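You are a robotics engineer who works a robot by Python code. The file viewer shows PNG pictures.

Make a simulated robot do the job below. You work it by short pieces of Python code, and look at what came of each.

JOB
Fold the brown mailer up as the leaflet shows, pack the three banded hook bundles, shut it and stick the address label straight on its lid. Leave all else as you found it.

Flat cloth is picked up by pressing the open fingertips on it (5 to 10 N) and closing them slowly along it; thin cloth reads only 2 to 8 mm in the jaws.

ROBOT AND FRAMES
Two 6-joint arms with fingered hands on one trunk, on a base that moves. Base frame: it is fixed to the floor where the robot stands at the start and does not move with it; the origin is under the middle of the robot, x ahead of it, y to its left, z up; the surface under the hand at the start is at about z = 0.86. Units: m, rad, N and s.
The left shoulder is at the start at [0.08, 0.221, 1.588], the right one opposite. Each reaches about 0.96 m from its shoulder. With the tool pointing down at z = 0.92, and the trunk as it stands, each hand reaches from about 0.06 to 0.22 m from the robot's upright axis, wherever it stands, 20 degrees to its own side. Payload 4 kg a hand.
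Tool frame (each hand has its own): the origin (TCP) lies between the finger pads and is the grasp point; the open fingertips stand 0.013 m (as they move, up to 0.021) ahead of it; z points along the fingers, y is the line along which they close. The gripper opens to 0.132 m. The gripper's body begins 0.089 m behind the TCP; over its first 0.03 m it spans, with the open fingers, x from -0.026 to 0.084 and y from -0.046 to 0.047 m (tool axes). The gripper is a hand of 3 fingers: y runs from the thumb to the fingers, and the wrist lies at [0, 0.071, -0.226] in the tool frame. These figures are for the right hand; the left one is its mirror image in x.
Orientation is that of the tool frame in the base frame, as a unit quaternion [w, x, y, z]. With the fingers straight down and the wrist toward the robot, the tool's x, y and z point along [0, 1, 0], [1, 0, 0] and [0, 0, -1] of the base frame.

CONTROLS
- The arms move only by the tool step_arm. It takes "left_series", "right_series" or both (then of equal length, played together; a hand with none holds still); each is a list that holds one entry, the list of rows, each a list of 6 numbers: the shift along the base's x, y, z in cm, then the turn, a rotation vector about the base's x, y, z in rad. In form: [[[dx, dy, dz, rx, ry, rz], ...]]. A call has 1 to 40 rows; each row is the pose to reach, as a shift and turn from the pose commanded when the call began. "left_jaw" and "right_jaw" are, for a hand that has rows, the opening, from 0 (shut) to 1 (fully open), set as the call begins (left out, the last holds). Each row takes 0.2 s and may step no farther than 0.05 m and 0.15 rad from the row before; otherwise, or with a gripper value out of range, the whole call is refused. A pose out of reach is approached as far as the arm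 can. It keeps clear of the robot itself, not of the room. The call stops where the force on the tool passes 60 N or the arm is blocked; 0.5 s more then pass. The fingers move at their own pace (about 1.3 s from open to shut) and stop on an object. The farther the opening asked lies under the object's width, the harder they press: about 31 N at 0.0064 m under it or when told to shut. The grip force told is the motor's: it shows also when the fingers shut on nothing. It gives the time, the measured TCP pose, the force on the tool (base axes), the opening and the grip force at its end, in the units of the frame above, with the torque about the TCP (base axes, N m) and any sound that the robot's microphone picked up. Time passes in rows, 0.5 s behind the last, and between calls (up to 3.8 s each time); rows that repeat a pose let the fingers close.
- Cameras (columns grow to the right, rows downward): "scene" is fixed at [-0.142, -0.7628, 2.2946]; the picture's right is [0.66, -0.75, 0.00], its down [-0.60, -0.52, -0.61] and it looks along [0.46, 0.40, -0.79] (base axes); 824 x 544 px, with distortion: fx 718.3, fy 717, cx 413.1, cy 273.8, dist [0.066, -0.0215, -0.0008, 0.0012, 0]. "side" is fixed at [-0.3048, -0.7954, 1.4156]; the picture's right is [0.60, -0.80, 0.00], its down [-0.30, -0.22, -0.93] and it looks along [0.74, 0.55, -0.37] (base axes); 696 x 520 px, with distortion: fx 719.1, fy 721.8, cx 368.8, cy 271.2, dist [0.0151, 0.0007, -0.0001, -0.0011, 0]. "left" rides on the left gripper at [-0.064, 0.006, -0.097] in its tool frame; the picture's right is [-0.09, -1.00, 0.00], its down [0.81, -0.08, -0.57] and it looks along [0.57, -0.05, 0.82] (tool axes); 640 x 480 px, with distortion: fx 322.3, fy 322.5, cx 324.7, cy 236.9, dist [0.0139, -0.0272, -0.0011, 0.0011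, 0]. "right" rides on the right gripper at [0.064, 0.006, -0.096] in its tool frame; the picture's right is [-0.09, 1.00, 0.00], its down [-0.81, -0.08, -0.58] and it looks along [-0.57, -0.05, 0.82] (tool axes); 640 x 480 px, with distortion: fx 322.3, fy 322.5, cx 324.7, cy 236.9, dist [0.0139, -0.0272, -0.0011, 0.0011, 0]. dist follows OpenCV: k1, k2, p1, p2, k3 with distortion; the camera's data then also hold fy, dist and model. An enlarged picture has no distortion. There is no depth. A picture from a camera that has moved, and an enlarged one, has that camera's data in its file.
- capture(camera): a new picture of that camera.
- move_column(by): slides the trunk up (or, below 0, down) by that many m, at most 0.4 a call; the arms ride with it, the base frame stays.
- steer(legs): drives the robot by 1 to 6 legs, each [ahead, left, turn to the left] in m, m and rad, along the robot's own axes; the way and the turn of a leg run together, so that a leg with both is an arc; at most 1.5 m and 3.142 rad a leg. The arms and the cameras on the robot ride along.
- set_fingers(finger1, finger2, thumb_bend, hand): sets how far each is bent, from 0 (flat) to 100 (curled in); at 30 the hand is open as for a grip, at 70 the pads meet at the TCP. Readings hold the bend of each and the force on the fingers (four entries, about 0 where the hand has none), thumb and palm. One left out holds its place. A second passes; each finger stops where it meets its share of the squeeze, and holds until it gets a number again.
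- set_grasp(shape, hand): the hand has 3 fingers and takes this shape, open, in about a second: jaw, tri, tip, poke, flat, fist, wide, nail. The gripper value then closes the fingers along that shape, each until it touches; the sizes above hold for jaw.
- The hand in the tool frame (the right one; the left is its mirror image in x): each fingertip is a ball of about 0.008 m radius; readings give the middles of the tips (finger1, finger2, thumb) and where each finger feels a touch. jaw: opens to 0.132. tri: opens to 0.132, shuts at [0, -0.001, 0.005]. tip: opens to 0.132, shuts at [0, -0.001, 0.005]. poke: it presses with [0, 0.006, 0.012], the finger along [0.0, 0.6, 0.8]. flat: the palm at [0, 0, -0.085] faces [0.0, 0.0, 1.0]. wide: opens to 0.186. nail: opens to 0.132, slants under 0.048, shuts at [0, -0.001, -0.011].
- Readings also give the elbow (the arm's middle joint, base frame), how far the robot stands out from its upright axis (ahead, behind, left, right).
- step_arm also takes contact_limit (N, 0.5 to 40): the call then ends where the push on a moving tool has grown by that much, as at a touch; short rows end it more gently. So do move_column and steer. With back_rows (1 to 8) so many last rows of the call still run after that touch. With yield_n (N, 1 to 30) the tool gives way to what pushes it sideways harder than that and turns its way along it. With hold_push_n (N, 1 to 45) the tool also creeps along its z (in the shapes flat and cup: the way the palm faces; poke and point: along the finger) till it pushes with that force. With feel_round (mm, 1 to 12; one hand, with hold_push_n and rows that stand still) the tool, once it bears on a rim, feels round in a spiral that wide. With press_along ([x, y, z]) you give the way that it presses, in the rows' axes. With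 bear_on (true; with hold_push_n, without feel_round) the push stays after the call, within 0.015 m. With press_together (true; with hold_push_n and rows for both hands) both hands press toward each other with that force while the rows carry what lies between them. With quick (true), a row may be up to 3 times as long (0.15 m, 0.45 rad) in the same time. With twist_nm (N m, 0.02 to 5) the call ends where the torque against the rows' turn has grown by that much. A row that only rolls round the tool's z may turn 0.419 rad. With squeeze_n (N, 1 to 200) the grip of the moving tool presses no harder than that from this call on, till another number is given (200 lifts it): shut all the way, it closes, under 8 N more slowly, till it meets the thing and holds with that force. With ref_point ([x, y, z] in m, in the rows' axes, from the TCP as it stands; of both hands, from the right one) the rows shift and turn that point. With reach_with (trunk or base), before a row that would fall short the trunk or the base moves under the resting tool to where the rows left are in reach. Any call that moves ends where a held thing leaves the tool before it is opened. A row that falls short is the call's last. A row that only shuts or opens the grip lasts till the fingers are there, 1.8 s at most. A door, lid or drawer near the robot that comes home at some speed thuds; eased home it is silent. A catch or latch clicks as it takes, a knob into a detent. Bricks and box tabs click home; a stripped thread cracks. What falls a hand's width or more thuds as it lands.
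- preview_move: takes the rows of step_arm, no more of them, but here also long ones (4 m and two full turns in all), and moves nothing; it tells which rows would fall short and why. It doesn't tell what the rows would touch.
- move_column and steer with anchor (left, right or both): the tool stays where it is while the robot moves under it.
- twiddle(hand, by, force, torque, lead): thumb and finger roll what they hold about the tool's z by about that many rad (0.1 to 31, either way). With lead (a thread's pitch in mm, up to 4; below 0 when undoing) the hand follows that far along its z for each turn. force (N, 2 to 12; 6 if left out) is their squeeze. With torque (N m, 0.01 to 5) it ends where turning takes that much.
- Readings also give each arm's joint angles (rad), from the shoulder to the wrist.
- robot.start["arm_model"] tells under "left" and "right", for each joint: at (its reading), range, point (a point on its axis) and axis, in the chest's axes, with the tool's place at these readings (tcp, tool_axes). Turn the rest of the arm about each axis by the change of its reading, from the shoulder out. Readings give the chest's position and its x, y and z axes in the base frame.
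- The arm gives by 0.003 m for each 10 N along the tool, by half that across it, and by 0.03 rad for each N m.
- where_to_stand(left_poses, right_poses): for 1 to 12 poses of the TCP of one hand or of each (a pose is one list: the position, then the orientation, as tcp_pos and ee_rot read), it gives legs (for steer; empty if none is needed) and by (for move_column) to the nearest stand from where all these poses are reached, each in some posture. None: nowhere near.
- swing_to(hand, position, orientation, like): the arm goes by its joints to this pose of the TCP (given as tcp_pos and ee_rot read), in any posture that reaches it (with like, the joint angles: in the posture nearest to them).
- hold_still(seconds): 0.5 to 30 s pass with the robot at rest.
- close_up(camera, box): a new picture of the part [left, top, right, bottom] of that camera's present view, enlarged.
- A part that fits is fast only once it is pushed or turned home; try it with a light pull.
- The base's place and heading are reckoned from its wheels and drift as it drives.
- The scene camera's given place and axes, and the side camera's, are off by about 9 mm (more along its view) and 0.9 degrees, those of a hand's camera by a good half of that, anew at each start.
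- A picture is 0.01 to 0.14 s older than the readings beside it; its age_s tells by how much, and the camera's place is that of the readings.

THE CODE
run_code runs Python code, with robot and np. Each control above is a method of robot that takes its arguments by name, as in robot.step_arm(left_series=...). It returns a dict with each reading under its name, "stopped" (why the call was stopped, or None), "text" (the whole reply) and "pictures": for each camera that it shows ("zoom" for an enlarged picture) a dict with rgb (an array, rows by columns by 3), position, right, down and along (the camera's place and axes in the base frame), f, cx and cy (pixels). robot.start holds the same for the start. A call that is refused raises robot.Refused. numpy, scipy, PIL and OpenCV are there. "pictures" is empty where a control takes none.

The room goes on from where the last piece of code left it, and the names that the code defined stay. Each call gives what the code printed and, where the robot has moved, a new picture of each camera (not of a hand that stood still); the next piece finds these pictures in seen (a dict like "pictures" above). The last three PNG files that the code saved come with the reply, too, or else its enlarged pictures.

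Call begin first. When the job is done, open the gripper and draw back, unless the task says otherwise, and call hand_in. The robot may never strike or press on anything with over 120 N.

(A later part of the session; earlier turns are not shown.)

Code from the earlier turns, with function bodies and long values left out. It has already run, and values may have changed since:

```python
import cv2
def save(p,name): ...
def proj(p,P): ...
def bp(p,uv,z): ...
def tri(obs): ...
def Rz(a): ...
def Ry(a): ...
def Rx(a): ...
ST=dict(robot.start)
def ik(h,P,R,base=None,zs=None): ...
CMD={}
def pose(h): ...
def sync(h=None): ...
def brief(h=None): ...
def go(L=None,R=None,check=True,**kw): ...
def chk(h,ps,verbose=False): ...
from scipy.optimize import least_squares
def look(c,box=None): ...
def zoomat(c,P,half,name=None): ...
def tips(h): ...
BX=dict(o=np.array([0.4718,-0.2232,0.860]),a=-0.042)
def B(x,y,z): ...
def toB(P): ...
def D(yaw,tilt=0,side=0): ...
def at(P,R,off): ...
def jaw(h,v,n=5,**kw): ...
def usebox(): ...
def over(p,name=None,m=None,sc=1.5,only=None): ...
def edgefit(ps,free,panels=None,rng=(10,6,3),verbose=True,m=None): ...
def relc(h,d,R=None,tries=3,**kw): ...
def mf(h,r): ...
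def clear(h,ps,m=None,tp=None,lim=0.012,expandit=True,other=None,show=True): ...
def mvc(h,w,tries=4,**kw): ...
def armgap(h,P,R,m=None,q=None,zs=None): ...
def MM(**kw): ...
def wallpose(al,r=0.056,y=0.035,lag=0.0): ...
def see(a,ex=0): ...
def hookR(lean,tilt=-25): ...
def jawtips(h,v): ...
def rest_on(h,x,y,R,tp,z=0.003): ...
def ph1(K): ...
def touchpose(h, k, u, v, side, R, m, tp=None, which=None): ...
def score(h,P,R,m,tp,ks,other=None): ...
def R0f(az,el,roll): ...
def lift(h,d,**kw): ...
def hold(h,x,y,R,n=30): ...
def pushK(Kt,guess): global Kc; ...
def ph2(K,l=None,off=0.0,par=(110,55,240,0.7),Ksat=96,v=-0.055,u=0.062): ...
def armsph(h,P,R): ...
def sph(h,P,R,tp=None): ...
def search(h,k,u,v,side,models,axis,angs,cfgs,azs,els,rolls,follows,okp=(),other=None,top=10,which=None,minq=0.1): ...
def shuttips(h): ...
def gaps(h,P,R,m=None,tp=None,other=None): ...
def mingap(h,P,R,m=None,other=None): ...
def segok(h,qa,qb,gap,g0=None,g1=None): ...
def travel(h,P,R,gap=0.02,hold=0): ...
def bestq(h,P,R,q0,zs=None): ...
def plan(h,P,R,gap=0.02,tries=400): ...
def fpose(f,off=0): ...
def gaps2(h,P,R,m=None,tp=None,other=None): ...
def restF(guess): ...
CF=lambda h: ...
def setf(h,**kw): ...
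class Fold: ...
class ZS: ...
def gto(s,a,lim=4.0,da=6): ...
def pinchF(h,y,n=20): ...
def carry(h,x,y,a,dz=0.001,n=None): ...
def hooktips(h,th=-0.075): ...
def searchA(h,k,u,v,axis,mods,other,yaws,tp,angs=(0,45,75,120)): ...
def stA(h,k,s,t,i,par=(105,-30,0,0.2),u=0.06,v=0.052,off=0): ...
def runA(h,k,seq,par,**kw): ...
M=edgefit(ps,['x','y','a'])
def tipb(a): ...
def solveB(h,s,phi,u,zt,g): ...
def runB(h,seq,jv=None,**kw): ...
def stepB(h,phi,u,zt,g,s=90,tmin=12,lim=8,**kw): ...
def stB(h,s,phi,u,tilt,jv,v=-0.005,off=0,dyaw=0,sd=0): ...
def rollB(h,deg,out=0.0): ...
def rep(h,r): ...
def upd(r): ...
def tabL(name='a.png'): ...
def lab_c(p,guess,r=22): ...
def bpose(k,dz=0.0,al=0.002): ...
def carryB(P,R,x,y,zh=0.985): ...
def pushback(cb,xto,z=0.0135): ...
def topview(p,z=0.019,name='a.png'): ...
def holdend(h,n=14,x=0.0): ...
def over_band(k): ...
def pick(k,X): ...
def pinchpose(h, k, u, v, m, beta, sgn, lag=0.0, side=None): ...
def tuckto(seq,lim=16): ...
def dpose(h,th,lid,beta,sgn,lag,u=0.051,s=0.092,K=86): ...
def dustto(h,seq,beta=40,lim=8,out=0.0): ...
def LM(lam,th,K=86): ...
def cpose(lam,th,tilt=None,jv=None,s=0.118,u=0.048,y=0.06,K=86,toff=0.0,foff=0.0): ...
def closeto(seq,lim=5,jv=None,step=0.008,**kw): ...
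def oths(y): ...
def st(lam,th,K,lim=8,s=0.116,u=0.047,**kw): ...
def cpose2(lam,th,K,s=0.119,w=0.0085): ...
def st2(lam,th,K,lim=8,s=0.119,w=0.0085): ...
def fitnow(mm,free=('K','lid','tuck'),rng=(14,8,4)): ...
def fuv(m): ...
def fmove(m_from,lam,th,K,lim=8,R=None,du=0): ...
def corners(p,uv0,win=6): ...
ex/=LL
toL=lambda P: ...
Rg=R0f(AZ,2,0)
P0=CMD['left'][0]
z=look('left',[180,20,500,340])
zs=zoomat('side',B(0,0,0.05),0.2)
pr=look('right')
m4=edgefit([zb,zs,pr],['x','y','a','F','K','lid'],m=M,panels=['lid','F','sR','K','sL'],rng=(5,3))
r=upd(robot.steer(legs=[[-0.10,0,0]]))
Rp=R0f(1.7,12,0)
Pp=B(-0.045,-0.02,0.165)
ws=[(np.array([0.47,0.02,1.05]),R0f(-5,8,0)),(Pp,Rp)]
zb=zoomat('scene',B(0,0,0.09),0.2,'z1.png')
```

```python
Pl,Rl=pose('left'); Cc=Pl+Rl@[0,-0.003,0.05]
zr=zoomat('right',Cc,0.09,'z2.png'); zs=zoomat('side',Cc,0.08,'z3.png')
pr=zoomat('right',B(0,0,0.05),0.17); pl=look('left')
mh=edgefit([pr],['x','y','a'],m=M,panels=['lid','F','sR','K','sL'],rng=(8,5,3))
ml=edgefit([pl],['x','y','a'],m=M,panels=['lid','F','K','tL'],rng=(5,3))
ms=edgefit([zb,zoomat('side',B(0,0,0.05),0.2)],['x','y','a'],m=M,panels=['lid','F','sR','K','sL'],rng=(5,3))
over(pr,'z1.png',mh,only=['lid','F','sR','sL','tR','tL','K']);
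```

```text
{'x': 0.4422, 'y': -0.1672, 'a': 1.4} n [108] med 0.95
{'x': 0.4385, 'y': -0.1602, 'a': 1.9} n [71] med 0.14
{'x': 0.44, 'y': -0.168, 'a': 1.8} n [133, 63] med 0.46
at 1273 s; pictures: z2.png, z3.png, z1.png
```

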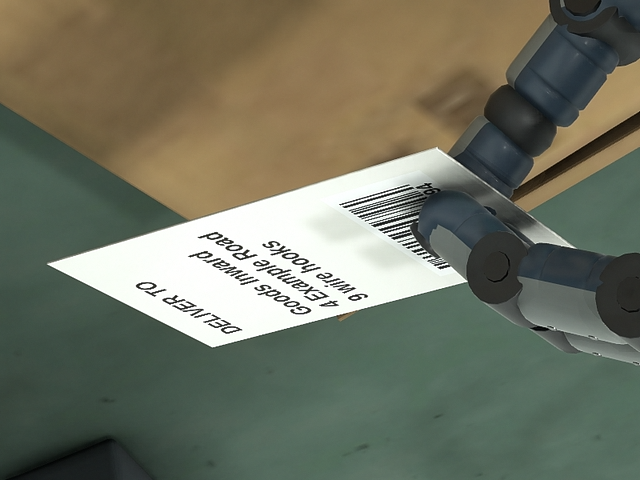

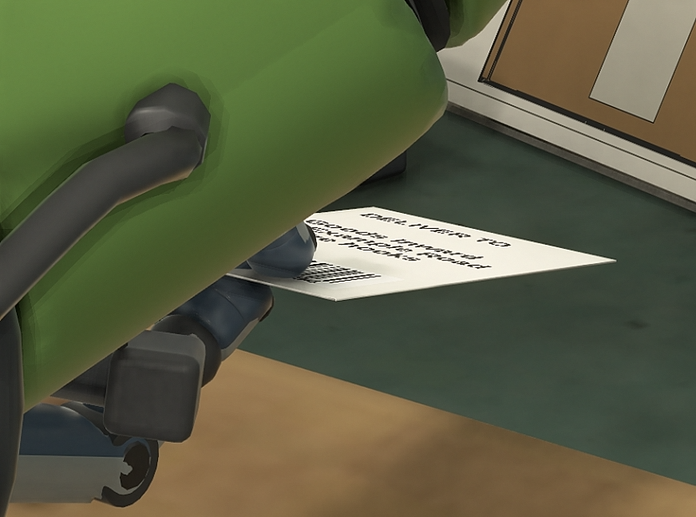

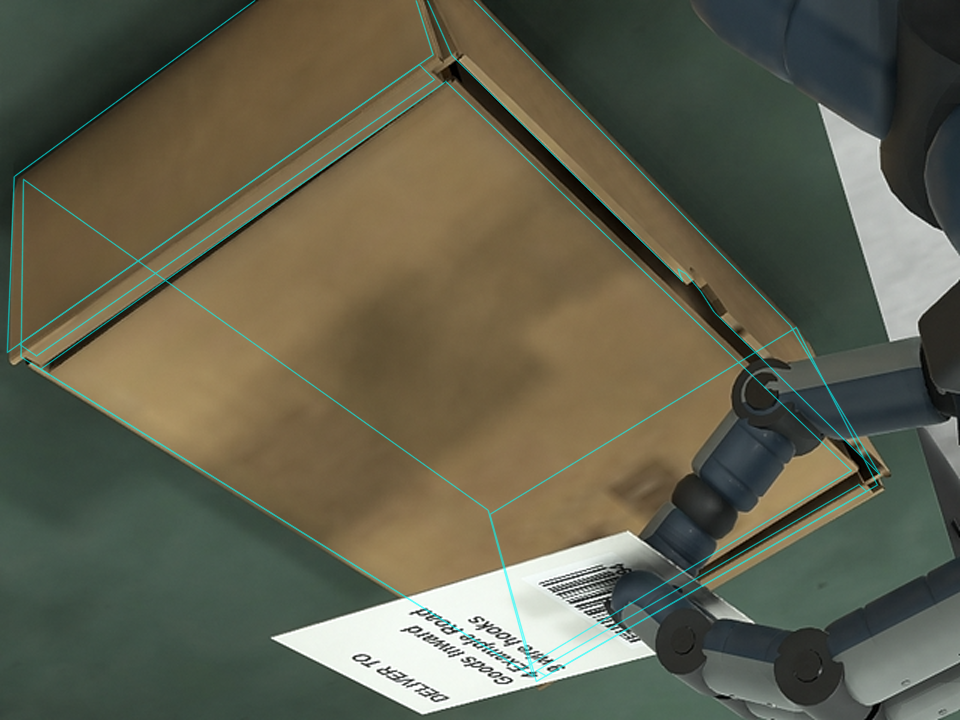

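```python
ob={'FL':[(zb,(464,120)),(zr,(213,347)),(zs,(368,207))],'FR':[(zb,(586,200)),(zr,(46,264)),(zs,(617,261))],'NR':[(zb,(430,326)),(zr,(437,148)),(zs,(335,300))]}
LQ={'FL':(0.057,0.038,0),'FR':(0.057,-0.038,0),'NR':(-0.057,-0.038,0),'NL':(-0.057,0.038,0)}
for k,o in ob.items():
    X,e=tri(o); X2,e2=tri([o[0],o[2]]); print(k,toB(X).round(4),np.round(e,4),'fixed only',toB(X2).round(4),np.round(e2,4),'tool',(Rl.T@(X-Pl)).round(4))
def labfit(ob,x0=None):
    def f(x):
        R=Rz(x[3])@Ry(x[4])@Rx(x[5]); out=[]
        for k,o in ob.items():
            X=x[:3]+R@LQ[k]
            for p,uv in o: out+=list((proj(p,X)[0]-uv)/p['f']*np.linalg.norm(X-p['position'])*1e3)
        return out
    s=least_squares(f,np.r_[B(0,-0.02,0.12),0,0.2,0] if x0 is None else x0); x=s.x
    print('centre',toB(x[:3]).round(4),'yaw rel box %.2f pitch %.2f roll %.2f'%(np.degrees(x[3]-BX['a']),np.degrees(x[4]),np.degrees(x[5])),'rms mm %.2f'%np.sqrt(np.mean(s.fun**2)))
    return x[:3],Rz(x[3])@Ry(x[4])@Rx(x[5])
Cl,RL=labfit(ob); labfit({k:[o[0],o[2]] for k,o in ob.items()})
LT=(Rl.T@(Cl-Pl),Rl.T@RL); print(LT)
```

```text
FL [0.0585 0.0153 0.1401] [0.0012 0.002  0.0018] fixed only [0.0579 0.0154 0.1392] [0.0011 0.0011] tool [ 0.0353 -0.0036  0.1081]
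FR [ 0.0577 -0.0612  0.144 ] [0.0009 0.0018 0.0011] fixed only [ 0.0572 -0.0612  0.1431] [0.0001 0.0001] tool [-0.0412  0.0002  0.1064]
NR [-0.0526 -0.0585  0.1711] [0.0008 0.0014 0.0008] fixed only [-0.0532 -0.0587  0.1706] [0.0002 0.0002] tool [-0.0384  0.0041 -0.0071]
centre [ 0.0028 -0.0219  0.1561] yaw rel box -1.12 pitch 13.88 roll -2.68 rms mm 1.10
centre [ 0.0021 -0.022   0.1551] yaw rel box -1.05 pitch 14.10 roll -2.77 rms mm 0.49
(array([-0.0019,  0.0007,  0.0503]), array([[-0.02  ,  0.9988,  0.045 ],
       [-0.0358, -0.0457,  0.9983],
       [ 0.9992,  0.0183,  0.0366]]))
at 1273 s; pictures: none, as the robot has not moved
```

```python
LT=(LT[0]+np.array([0,-0.0003,-0.0002]),LT[1])
def labpose(phi,dz=0.0,xf=0.058,y=-0.0204,yaw=0,roll=0):
    RLw=Rz(BX['a']+np.radians(yaw))@Ry(np.radians(phi))@Rx(np.radians(roll)); C=B(xf,y,0.078+dz)-RLw@[0.057,0,0]
    R=RLw@LT[1].T; return C-R@LT[0],R
for phi in (16,18,20,22,24):
    P,R=labpose(phi); g=gaps('left',P,R)
    print(phi,toB(P).round(3),{k:(round(d*1e3),str(n)) for k,(d,n) in g.items() if d<0.015})
PL=labpose(22)
def holdpose(yaw,tilt,side,jv,dz=0,phi=22,back=0.010):
    tp=jawtips('right',jv); R=D(yaw,tilt,side); n=Ry(np.radians(phi))@[0,0,1]; t=Ry(np.radians(phi))@[-1,0,0]
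    c=np.array([0.058,-0.0204,0.078+dz])+t*back+n*0.008
    return at(B(*c),R,tp[:2].mean(0)),tp
for yaw,tilt in [(180,-10),(180,-5),(180,0),(180,-20),(0,-20),(90,-15),(135,-15)]:
  for jv in (0.15,0.4):
    (P,R),tp=holdpose(yaw,tilt,0,jv); s=ik('right',P,R)
    g=gaps('right',P,R,None,tp,PL)
    print(yaw,tilt,jv,[(round(m,2),q.round(2)) for m,q in s][:1],{k:(round(d*1e3),str(n)) for k,(d,n) in g.items() if d<0.012 or k=='hand'},'thumb',toB(P+R@tp[2]).round(3))
```

```text
16 [-0.045 -0.019  0.105] {'F': (-5, 'th_m'), 'lid': (-1, 'th_m'), 'tuck': (0, 'th_m')}
18 [-0.044 -0.019  0.109] {'F': (0, 'th_m'), 'lid': (3, 'th_m'), 'tuck': (4, 'th_m')}
20 [-0.043 -0.019  0.113] {'F': (4, 'th_p'), 'lid': (7, 'th_m'), 'tuck': (9, 'th_m')}
22 [-0.042 -0.019  0.116] {'F': (8, 'th_p'), 'lid': (12, 'th_m'), 'tuck': (13, 'th_m')}
24 [-0.041 -0.019  0.12 ] {'F': (13, 'th_p')}
180 -10 0.15 [(0.6, array([-0.51,  0.29,  1.19, -0.55, -0.74, -2.4 ]))] {'lid': (4, 'f1_d'), 'hand': (16, 'arm')} thumb [ 0.088 -0.02   0.097]
180 -10 0.4 [(0.59, array([-0.49,  0.33,  1.13, -0.54, -0.72, -2.41]))] {'lid': (4, 'f1_d'), 'hand': (22, 'arm')} thumb [ 0.12  -0.02   0.102]
180 -5 0.15 [(0.52, array([-0.49,  0.34,  1.14, -0.45, -0.8 , -2.48]))] {'K': (12, 'th_d'), 'lid': (4, 'f1_d'), 'hand': (24, 'arm')} thumb [ 0.088 -0.02   0.093]
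180 -5 0.4 [(0.52, array([-0.48,  0.39,  1.07, -0.45, -0.77, -2.48]))] {'lid': (4, 'f1_d'), 'hand': (31, 'arm')} thumb [ 0.121 -0.02   0.096]
180 0 0.15 [(0.46, array([-0.47,  0.39,  1.07, -0.37, -0.85, -2.54]))] {'K': (9, 'th_d'), 'lid': (4, 'f1_d'), 'hand': (34, 'arm')} thumb [ 0.089 -0.02   0.09 ]
180 0 0.4 [(0.46, array([-0.46,  0.45,  0.99, -0.38, -0.82, -2.54]))] {'lid': (4, 'f1_d'), 'hand': (42, 'f2_p')} thumb [ 0.122 -0.02   0.09 ]
180 -20 0.15 [(0.84, array([-0.55,  0.2 ,  1.25, -0.81, -0.63, -2.16]))] {'lid': (4, 'f1_d'), 'hand': (-6, 'arm')} thumb [ 0.086 -0.02   0.103]
180 -20 0.4 [(0.81, array([-0.53,  0.24,  1.22, -0.79, -0.62, -2.19]))] {'lid': (4, 'f2_d'), 'hand': (1, 'arm')} thumb [ 0.117 -0.02   0.114]
0 -20 0.15 [] {'K': (11, 'f1_m'), 'lid': (4, 'f1_d'), 'hand': (26, 'th_m')} thumb [ 0.017 -0.02   0.103]
0 -20 0.4 [] {'lid': (4, 'f1_d'), 'hand': (3, 'th_d')} thumb [-0.014 -0.02   0.114]
90 -15 0.15 [] {'K': (9, 'f2_d'), 'lid': (3, 'f2_d'), 'hand': (24, 'cam')} thumb [ 0.052 -0.056  0.1  ]
90 -15 0.4 [] {'K': (9, 'f2_d'), 'lid': (3, 'f2_d'), 'hand': (27, 'cam')} thumb [ 0.052 -0.088  0.108]
135 -15 0.15 [(0.62, array([-0.63,  0.48,  0.87, -0.99, -1.29, -1.49]))] {'K': (11, 'f2_d'), 'lid': (3, 'f2_d'), 'hand': (11, 'arm')} thumb [ 0.077 -0.045  0.1  ]
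135 -15 0.4 [(0.62, array([-0.6 ,  0.49,  0.87, -0.99, -1.27, -1.52]))] {'K': (11, 'f2_d'), 'lid': (3, 'f2_d'), 'hand': (18, 'arm')} thumb [ 0.099 -0.068  0.108]
at 1273 s; pictures: none, as the robot has not moved
```

```python
PL=labpose(21,0.005)
go(L=[labpose(21,0.03),PL],step=0.012,hold=1,quiet=True); rep('left',robot.start if False else upd(robot.hold_still(seconds=0.5)))
jaw('right',0.4,3)
(P,R),tp=holdpose(180,-2,0,0.4,dz=0.05,phi=21)
travel('right',P+[0.005,-0.06,0.06],R)
if clear('right',[(P,R)],lim=0.03)>0.015: go(R=[(P,R)],step=0.02,hold=2,quiet=True)
pr=look('right'); zb=zoomat('scene',B(0,0,0.09),0.17,'z1.png'); zs=zoomat('side',B(0,-0.02,0.09),0.1,'z2.png'); brief()
```

```text
op 0.0001 F [ 0.2 -0.   0.2] T [0.04, 0.0, 0.01] [4.1, 4.9, 0.1, 0.0, 8.9, 0.0]  
right gaps: clear
L p [ 0.3961 -0.1857  0.9788] z [ 0.94  0.05 -0.32] y [ 0.33 -0.04  0.94] F [-0.5, 0.5, -0.4] op 0.0001 fing [4.6, 5.3, 0.0, 0.1, 10.0, 0.0]
R p [ 0.5235 -0.1849  1.0058] z [ 0.04  0.   -1.  ] y [-1.   -0.03 -0.04] F [-0.9, 1.2, -0.2] op 0.0527 fing [0.0, 0.0, 0.0, 0.0, 0.0, 0.0]
at 1283 s; pictures: scene, right, left, side, z1.png, z2.png
```

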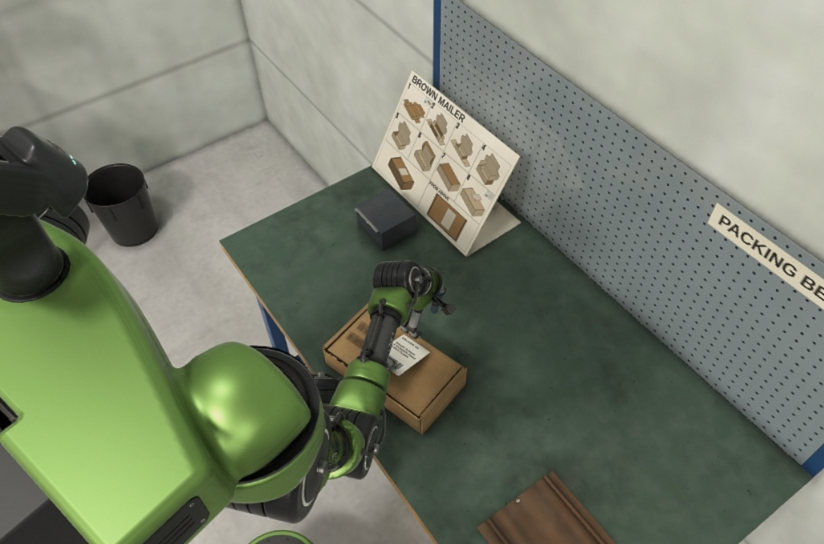

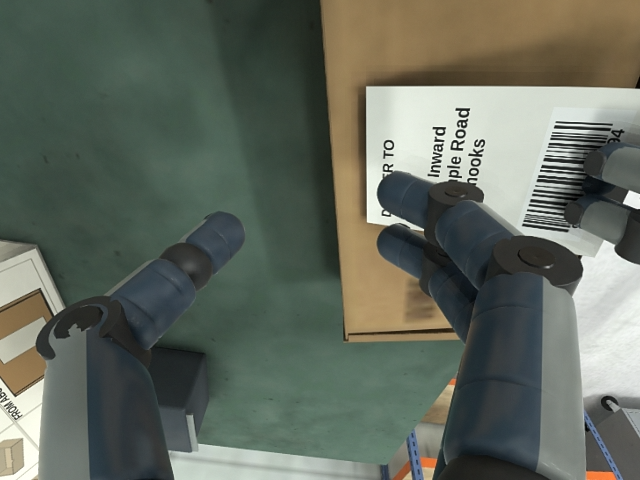

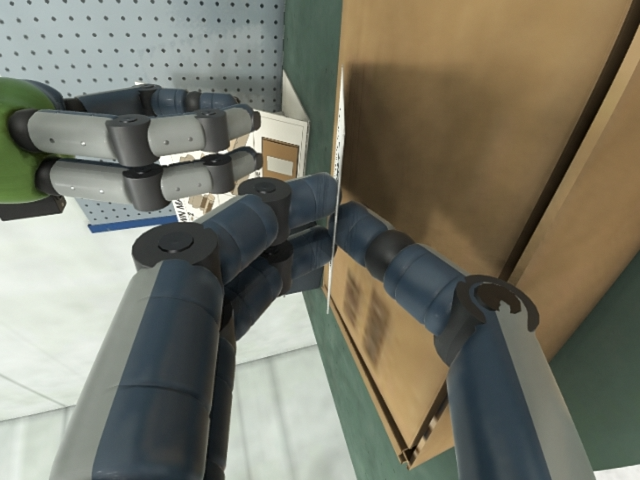

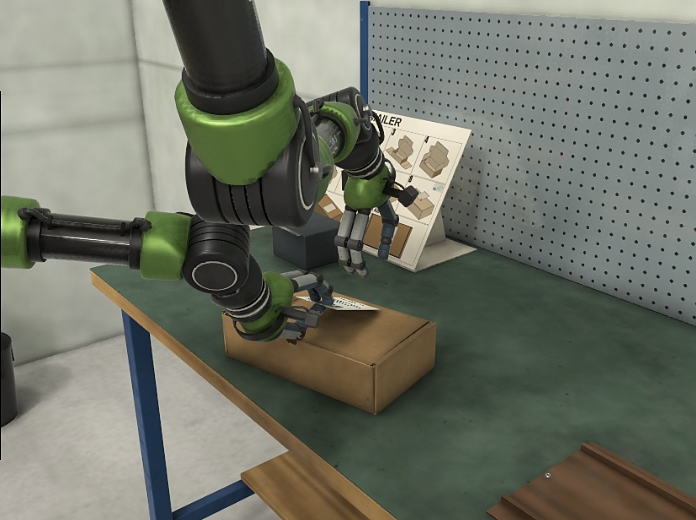

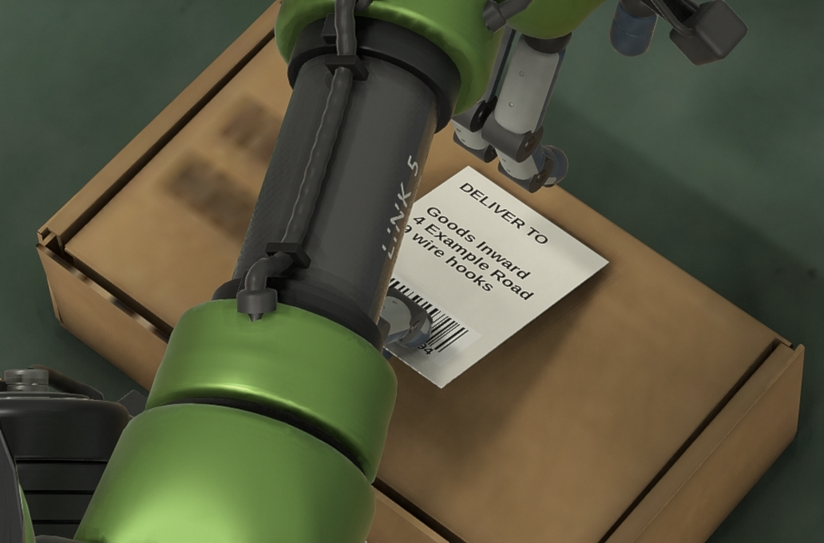

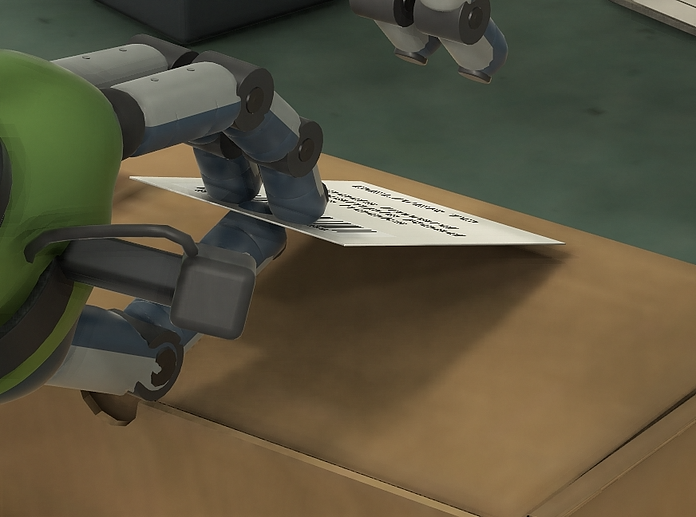

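```python
zr=look('right',[290,60,530,240]); save(zr,'z1.png')
cr=corners(pr,[(366,86),(367,222)],4); print(cr)
cs=corners(zb,[(468,166),(609,262),(443,388)],4); print(cs)
ob={'FL':[(zb,cs[0]),(zs,(360,181)),(pr,cr[1])],'FR':[(zb,cs[1]),(zs,(566,243)),(pr,cr[0])],'NR':[(zb,cs[2]),(zs,(345,247))],'NL':[(zs,(130,178)),(pr,(598,256))]}
Cl,RL=labfit(ob)
for k in LQ: print(k,toB(Cl+RL@LQ[k]).round(4))
def edgeline(p,A,Bp,z,n=25,R=8,sign=0):
    g=cv2.GaussianBlur(np.asarray(p['rgb']).astype(np.float32)[...,0],(0,0),0.7); uv=proj(p,np.linspace(A,Bp,n)); t=uv[-1]-uv[0]; t/=np.linalg.norm(t); nn=np.array([-t[1],t[0]])
    s=np.arange(-R,R+.01,0.25); X=(uv[:,None]+nn*s[None,:,None]).astype(np.float32); v=cv2.remap(g,X[...,0],X[...,1],cv2.INTER_CUBIC)
    d=np.abs(v[:,4:]-v[:,:-4]); j=d.argmax(1); pts=X[np.arange(n),j+2]; H,W=g.shape; ok=(uv[:,0]>R)&(uv[:,0]<W-R)&(uv[:,1]>R)&(uv[:,1]<H-R)
    Q=np.array([toB(x) for x in bp(p,pts[ok],z)]); return Q
def linefit(Q,ax):  # ax=0: x as function of y
    a,b=(Q[:,1],Q[:,0]) if ax==0 else (Q[:,0],Q[:,1]); s=least_squares(lambda c:(c[0]*a+c[1]-b)*1e3,[0,np.median(b)],loss='cauchy',f_scale=0.2)
    return round(float(np.degrees(np.arctan(s.x[0])))*(-1 if ax==0 else 1),2),round(float(s.x[0]*np.mean(a)+s.x[1]),4),round(float(np.median(np.abs(s.fun))),2)
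zf=(Cl+RL@[0.057,0,0])[2]
for nm,p in (('right',pr),('scene',zb)):
    print(nm,'hinge',linefit(edgeline(p,B(0.0775,-0.11,0.077),B(0.0775,0.11 if nm=='right' else -0.02,0.077),0.937),0),'label far',[toB(x).round(4) for x in bp(p,cr if nm=='right' else cs[[1,0]],zf)])
```

```text
[[365.6062  85.8729]
 [366.4094 221.7749]]
[[467.9741 164.9816]
 [608.718  261.6085]
 [440.6223 388.4083]]
centre [ 0.0041 -0.0192  0.1027] yaw rel box 0.07 pitch 20.88 roll 0.10 rms mm 0.24
FL [0.0573 0.0189 0.0825]
FR [ 0.0574 -0.0571  0.0823]
NR [-0.0491 -0.0572  0.123 ]
NL [-0.0492  0.0188  0.1231]
right hinge (-0.01, 0.0756, 0.08) label far [array([ 0.057 , -0.0566,  0.0824]), array([0.0574, 0.0189, 0.0824])]
scene hinge (-0.08, 0.0761, 0.04) label far [array([ 0.0575, -0.0573,  0.0824]), array([0.0578, 0.0186, 0.0824])]
at 1283 s; pictures: z1.png
```

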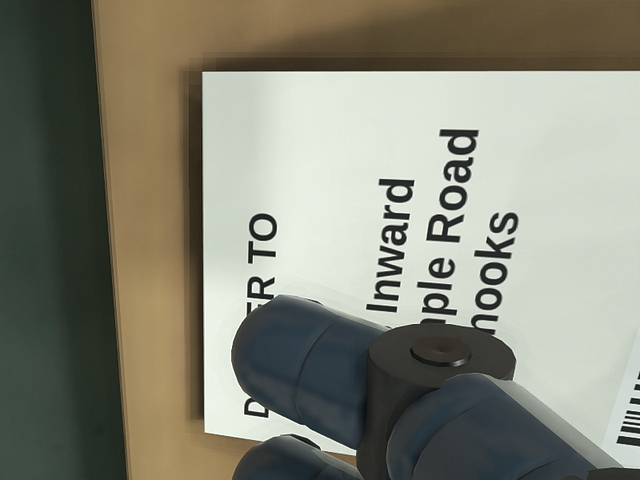

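```python
r=relc('left',[0.0003,-0.0012,-0.0055],step=0.002,hold=2,contact_limit=3); rep('left',r)
tp=np.array(ST['right_fingertips']); print(tp)
(P,R),_=holdpose(180,-2,0,0.4,dz=0.0,phi=21,back=0.009)
r=go(R=[(P+[0,0,0.008],R)],step=0.012,hold=1,quiet=True); print([toB(t).round(4) for t in tips('right')])
zr=look('right',[290,60,530,240]); save(zr,'z1.png'); zs=zoomat('side',B(0,-0.02,0.09),0.1,'z2.png'); zl=look('left',[260,20,420,140]); save(zl,'z3.png')
```

```text
op 0.0001 F [-0.3 -0.1 -0.1] T [-0.03, 0.04, 0.02] [4.7, 5.3, 0.0, 0.1, 9.9, 0.0]  
[[ 0.0119  0.0338  0.0058]
 [-0.0122  0.0342  0.0051]
 [ 0.0004 -0.0352  0.0029]]
[array([ 0.0506, -0.032 ,  0.0975]), array([ 0.0501, -0.0079,  0.0983]), array([ 0.1194, -0.0204,  0.103 ])]
at 1286 s; pictures: scene, right, left, side, z1.png, z2.png, z3.png
```

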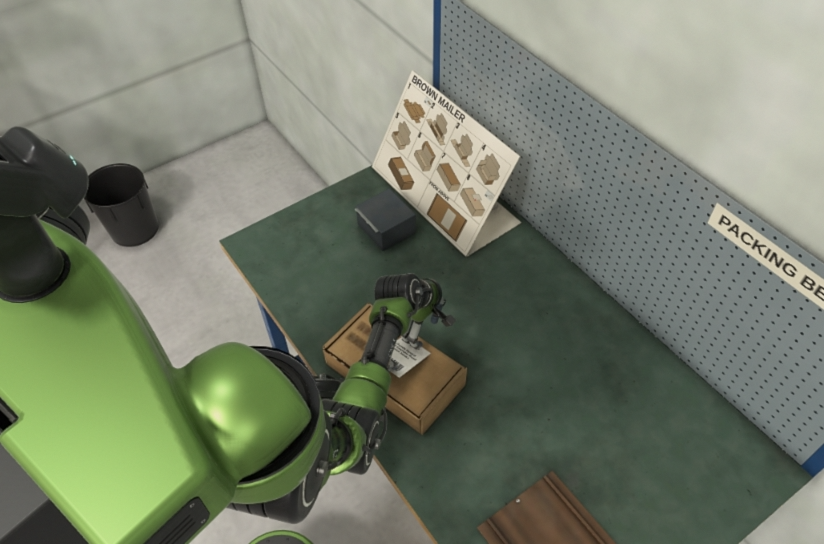

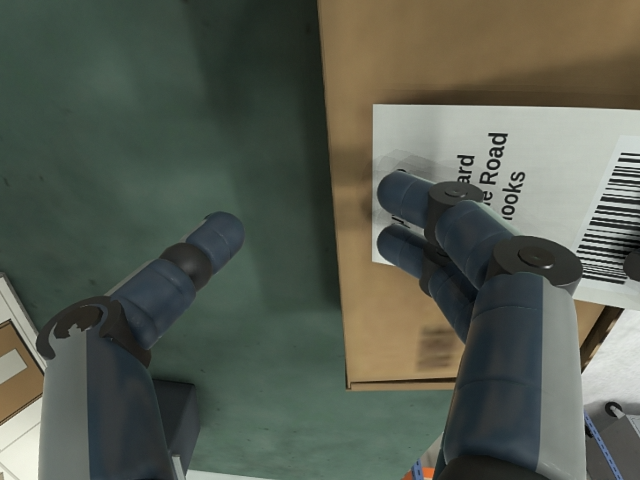

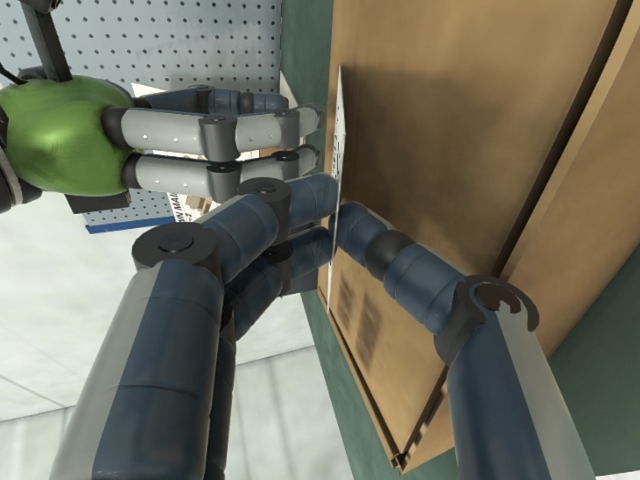

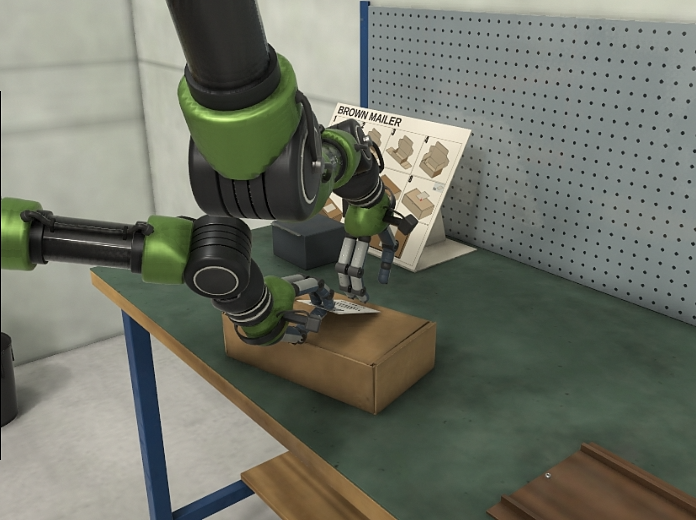

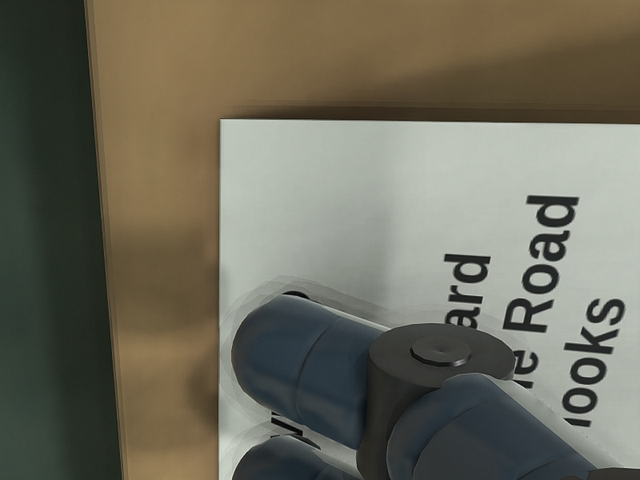

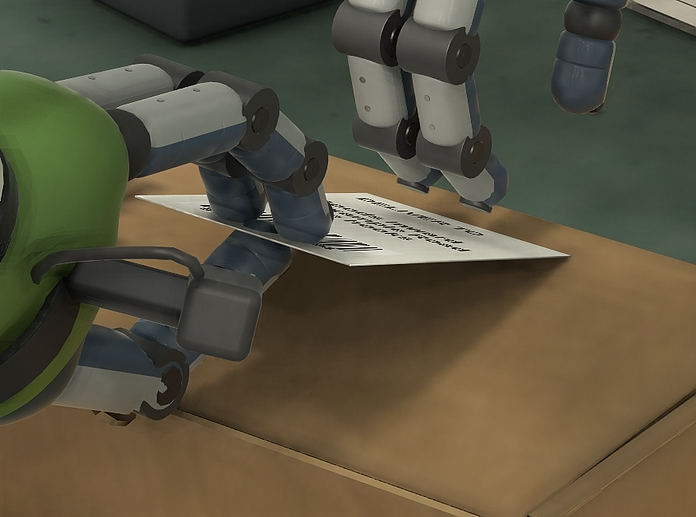

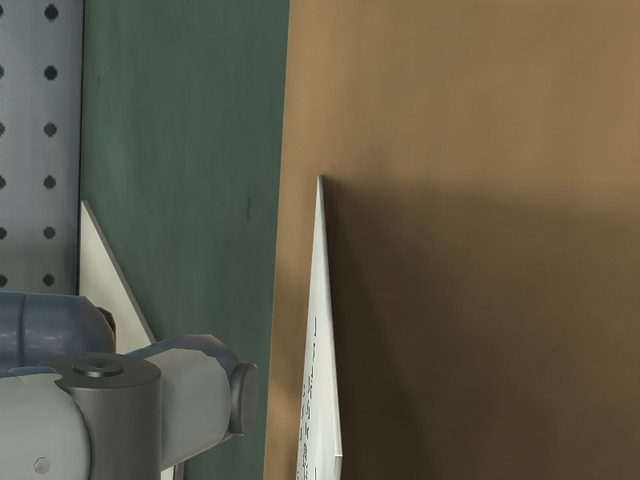

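```python
r=relc('right',[0.001,0,-0.012],step=0.003,contact_limit=2.0); rep('right',r)
r=upd(robot.step_arm(right_series=[[[0]*6]*7],hold_push_n=4,bear_on=True,press_along=[0,0,-1])); sync('right'); rep('right',r); rep('left',r)
print([toB(t).round(4) for t in tips('right')])
pr=look('right'); cr=corners(pr,[proj(pr,B(0.0578,-0.0584,0.078))[0]],5); print([toB(x).round(4) for x in bp(pr,cr,0.938)])
zs=zoomat('side',B(0,-0.02,0.09),0.1,'z2.png'); zb=zoomat('scene',B(0,0,0.09),0.17,'z1.png')
```

```text
op 0.052 F [ 1.1 -0.6  2.2] T [-0.01, 0.05, 0.06] [0.9, 0.8, 0.0, 0.0, 0.0, 0.0] stopped in row 5 (right hand): the force on the tool changed 
op 0.0526 F [ 1.1 -1.2  3.1] T [0.0, 0.1, 0.05] [1.8, 2.3, 0.0, 0.1, 0.0, 0.1]  
op 0.0001 F [-0.5  0.1  0.1] T [0.01, -0.02, 0.02] [4.3, 5.4, 0.0, 0.0, 9.9, 0.1]  
[array([ 0.0522, -0.0317,  0.0886]), array([ 0.0517, -0.0076,  0.0892]), array([ 0.121 , -0.0199,  0.094 ])]
[array([ 0.058 , -0.0578,  0.078 ])]
at 1289 s; pictures: scene, right, side, z2.png, z1.png
```

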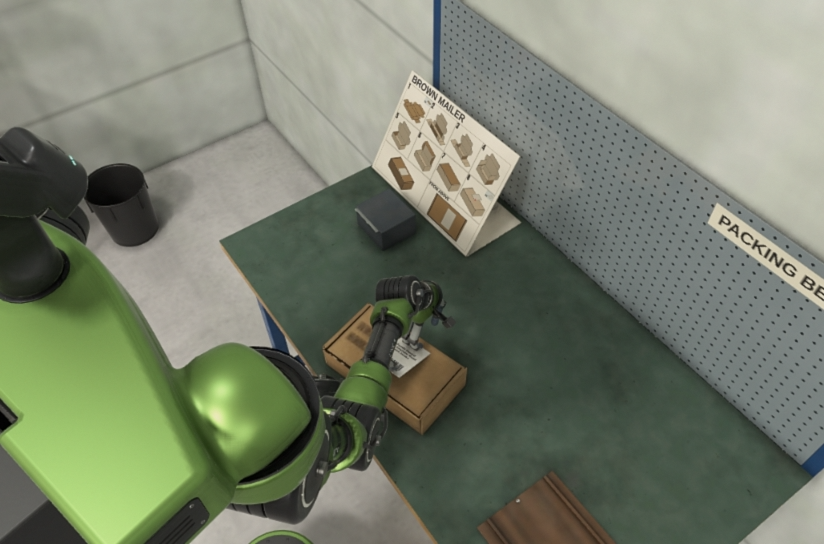

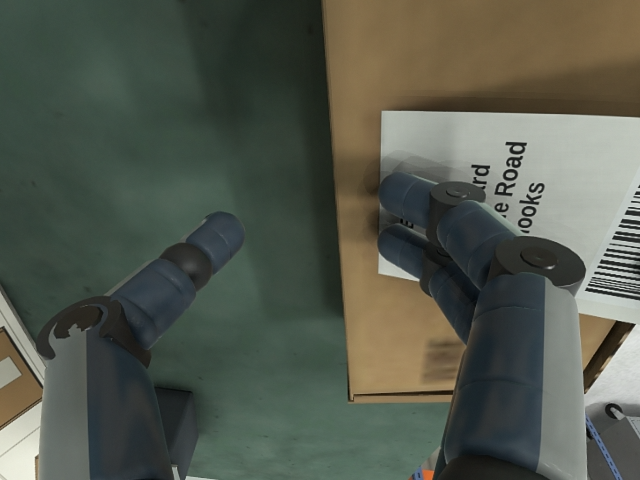

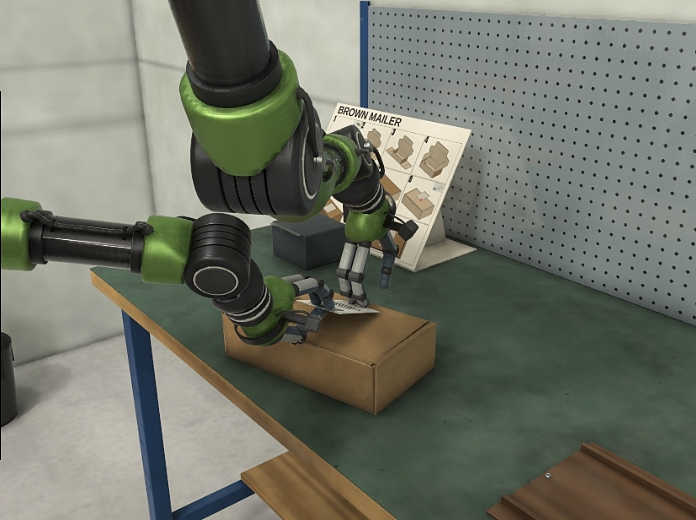

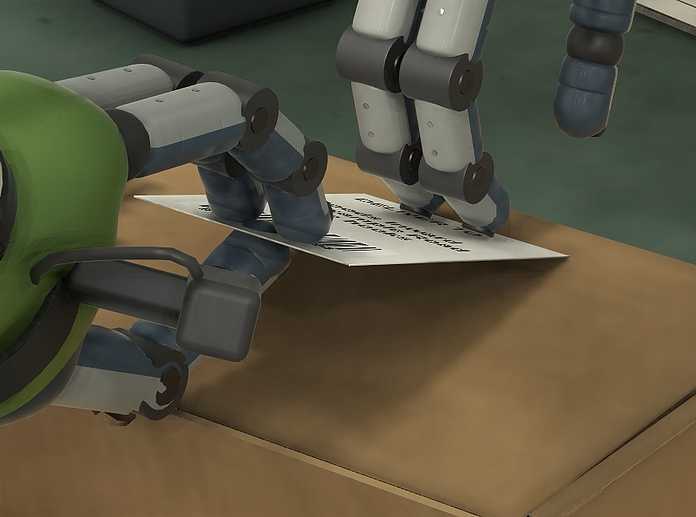

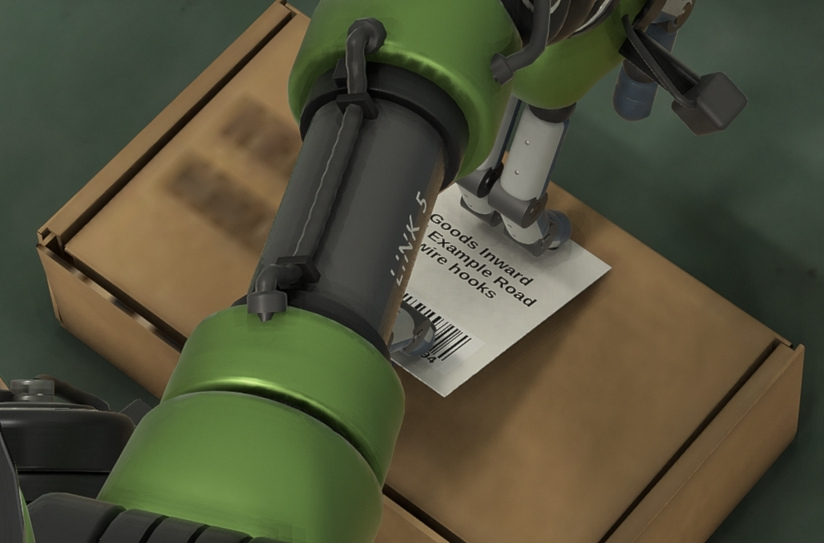

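```python
print(ST['left_bend'])
setf('left',finger1=58,finger2=58); print(ST['left_finger forces'],ST['right_finger forces'],[toB(t).round(4) for t in tips('left')])
zs=zoomat('side',B(0,-0.02,0.09),0.1,'z2.png')
clear('left',[(CMD['left'][0]+Rz(BX['a'])@[-0.045,0,0.0],CMD['left'][1])],lim=0.03)
```

```text
[71.0, 71.0, 70.0]
left [[-0.0125, 0.0281, 0.0051], [0.0118, 0.0262, 0.0056], [-0.0004, -0.0058, 0.0043]] [58.0, 58.0, 70.0]
[0.1, 0.0, 0.0, 0.0, 0.3, 0.0] [1.5, 2.8, 0.0, 0.0, 0.1, 0.0] [array([-0.0283, -0.0324,  0.1378]), array([-0.0286, -0.0081,  0.1371]), array([-0.0402, -0.0188,  0.1067])]
left gaps: F 10mm(th_m@0/6), lid 12mm(th_m@0/6), tuck 13mm(th_m@0/6), hand 38mm(f1_d@0/6)
at 1291 s; pictures: scene, left, side, z2.png
```

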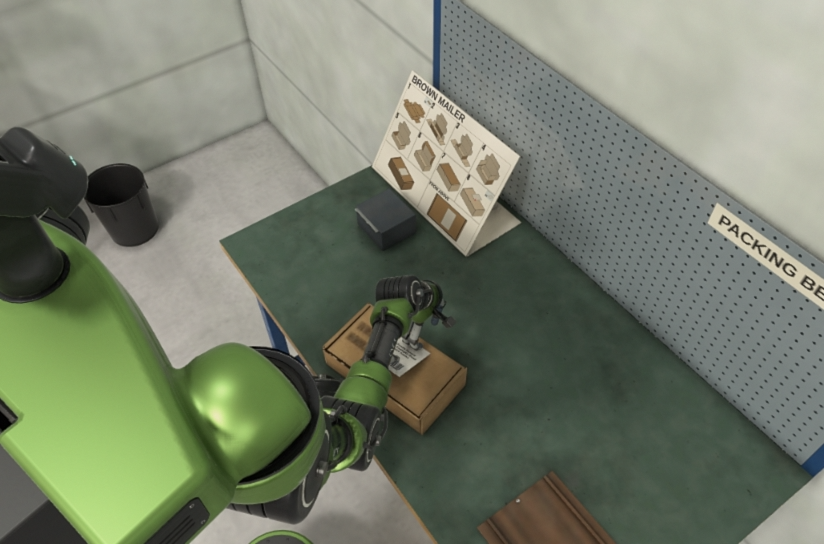

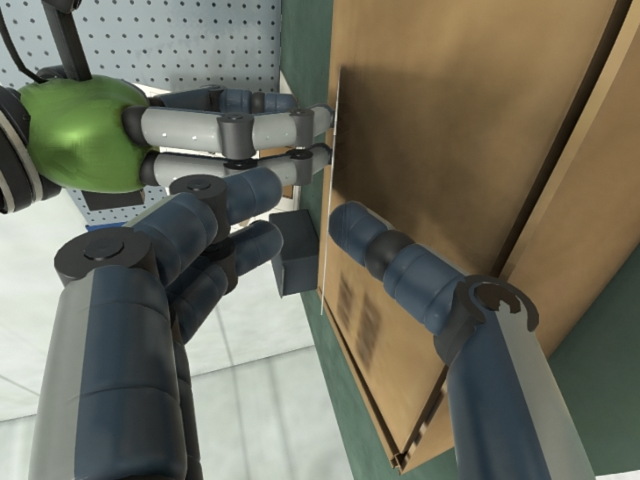

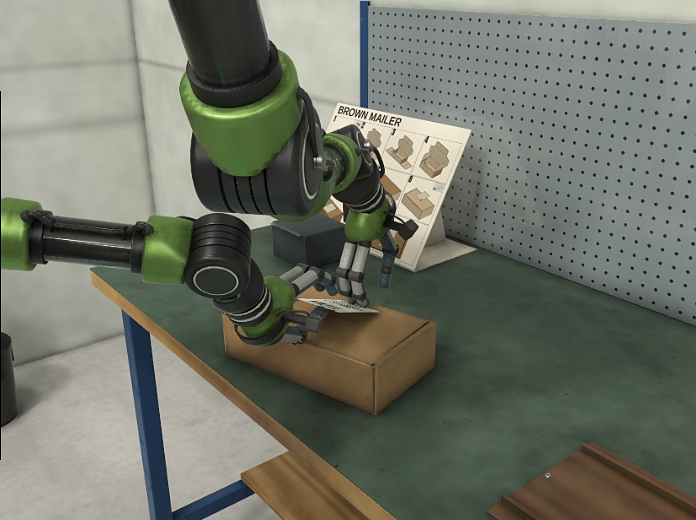

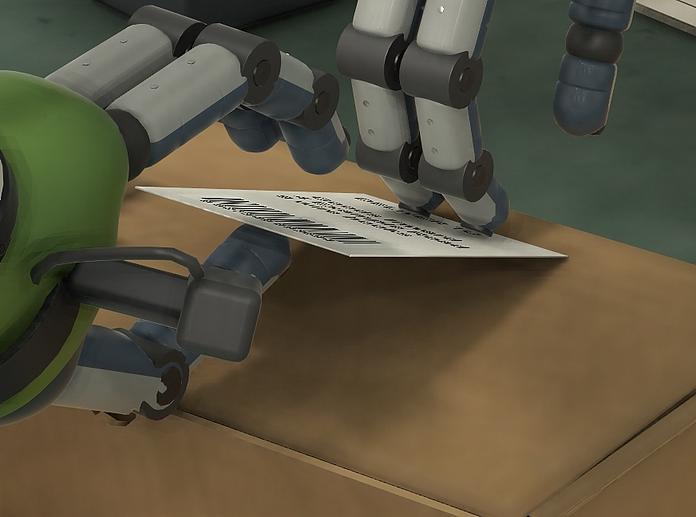

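```python
P0,R0=CMD['left']; tpl=np.array(ST['left_fingertips']); Tw=P0+R0@tpl[2]; Rb=Rz(BX['a'])
def tw(dx,dz,dp): return at(Tw+Rb@[dx,0,dz],Rb@Ry(np.radians(dp))@Rb.T@R0,tpl[2])
ws=[tw(-0.003,-0.005,3),tw(-0.008,-0.011,7),tw(-0.016,-0.013,7),tw(-0.024,-0.014,6),tw(-0.040,-0.012,4)]
g=clear('left',ws,lim=0.03); print(g,chk('left',ws,True))
if g>0.0035:
    r=mvc('left',ws,step=0.002,rstep=0.03,hold=2,contact_limit=4); rep('left',r); rep('right',r)
    print([toB(t).round(4) for t in tips('left')],[toB(t).round(4) for t in tips('right')])
zs=zoomat('side',B(0,-0.02,0.09),0.1,'z2.png'); zb=zoomat('scene',B(0,0,0.09),0.17,'z1.png')
```

```text
left gaps: F 3mm(th_m@6/10), lid 4mm(th_m@4/10), tuck 6mm(th_m@4/10), hand 30mm(wrist@2/10)
left margin 0.83 jump 0.07 worst [-0.75 -0.12  1.56 -0.35 -1.18  0.86] end [-0.84 -0.19  1.59 -0.43 -1.15  0.99]
0.002556652064070861 True
at 1291 s; pictures: z2.png, z1.png
```

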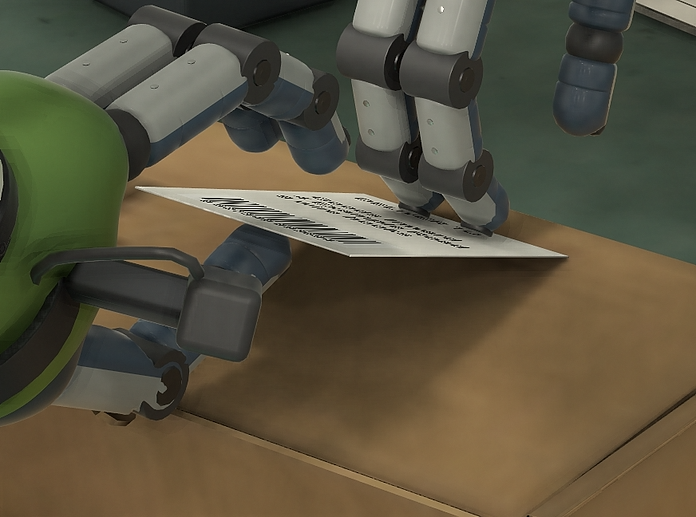

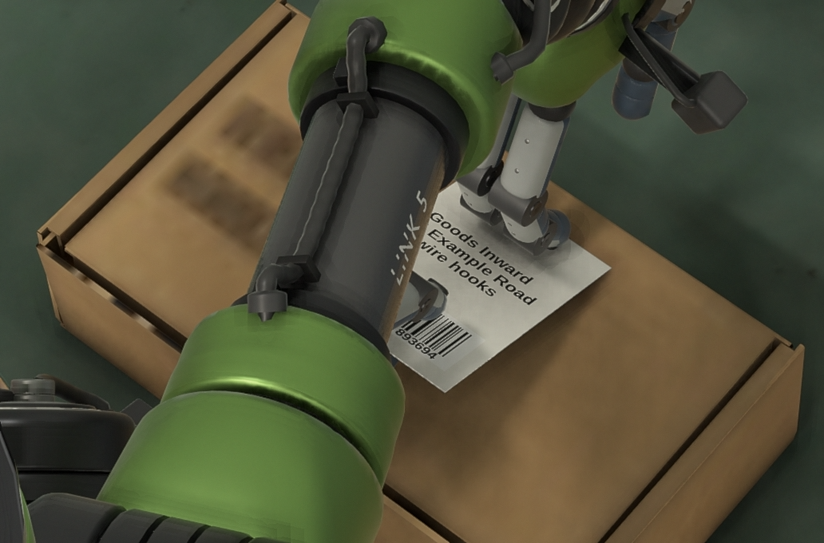

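```python
ws=[tw(-0.003,-0.004,3),tw(-0.008,-0.008,6),tw(-0.016,-0.009,6),tw(-0.024,-0.009,6),tw(-0.042,-0.008,5)]
g=clear('left',ws,lim=0.03); print(g,chk('left',ws,True))
if g>0.0035:
    r=mvc('left',ws,step=0.002,rstep=0.03,hold=2,contact_limit=4); rep('left',r); rep('right',r)
    print([toB(t).round(4) for t in tips('left')],[toB(t).round(4) for t in tips('right')])
zs=zoomat('side',B(0,-0.02,0.09),0.1,'z2.png'); zb=zoomat('scene',B(0,0,0.09),0.17,'z1.png')
```

```text
left gaps: F 6mm(th_m@1/8), lid 8mm(th_m@1/8), tuck 9mm(th_m@1/8), hand 31mm(wrist@1/8)
left margin 0.83 jump 0.06 worst [-0.84 -0.19  1.61 -0.41 -1.18  0.97] end [-0.84 -0.19  1.61 -0.41 -1.18  0.97]
0.0056064471134618255 True
op 0.0219 F [-0.1  0.2 -0.1] T [0.01, -0.01, 0.02] [0.0, 0.0, 0.0, 0.1, 0.0, 0.0]  
op 0.0526 F [ 0.5 -0.7  3.4] T [0.01, 0.15, 0.05] [1.3, 2.5, 0.0, 0.0, 0.1, 0.1]  
[array([-0.067 , -0.0313,  0.1304]), array([-0.0655, -0.0068,  0.132 ]), array([-0.082 , -0.0183,  0.1   ])] [array([ 0.0524, -0.0306,  0.0858]), array([ 0.0532, -0.0067,  0.0864]), array([ 0.122 , -0.0192,  0.0912])]
at 1297 s; pictures: scene, right, left, side, z2.png, z1.png
```

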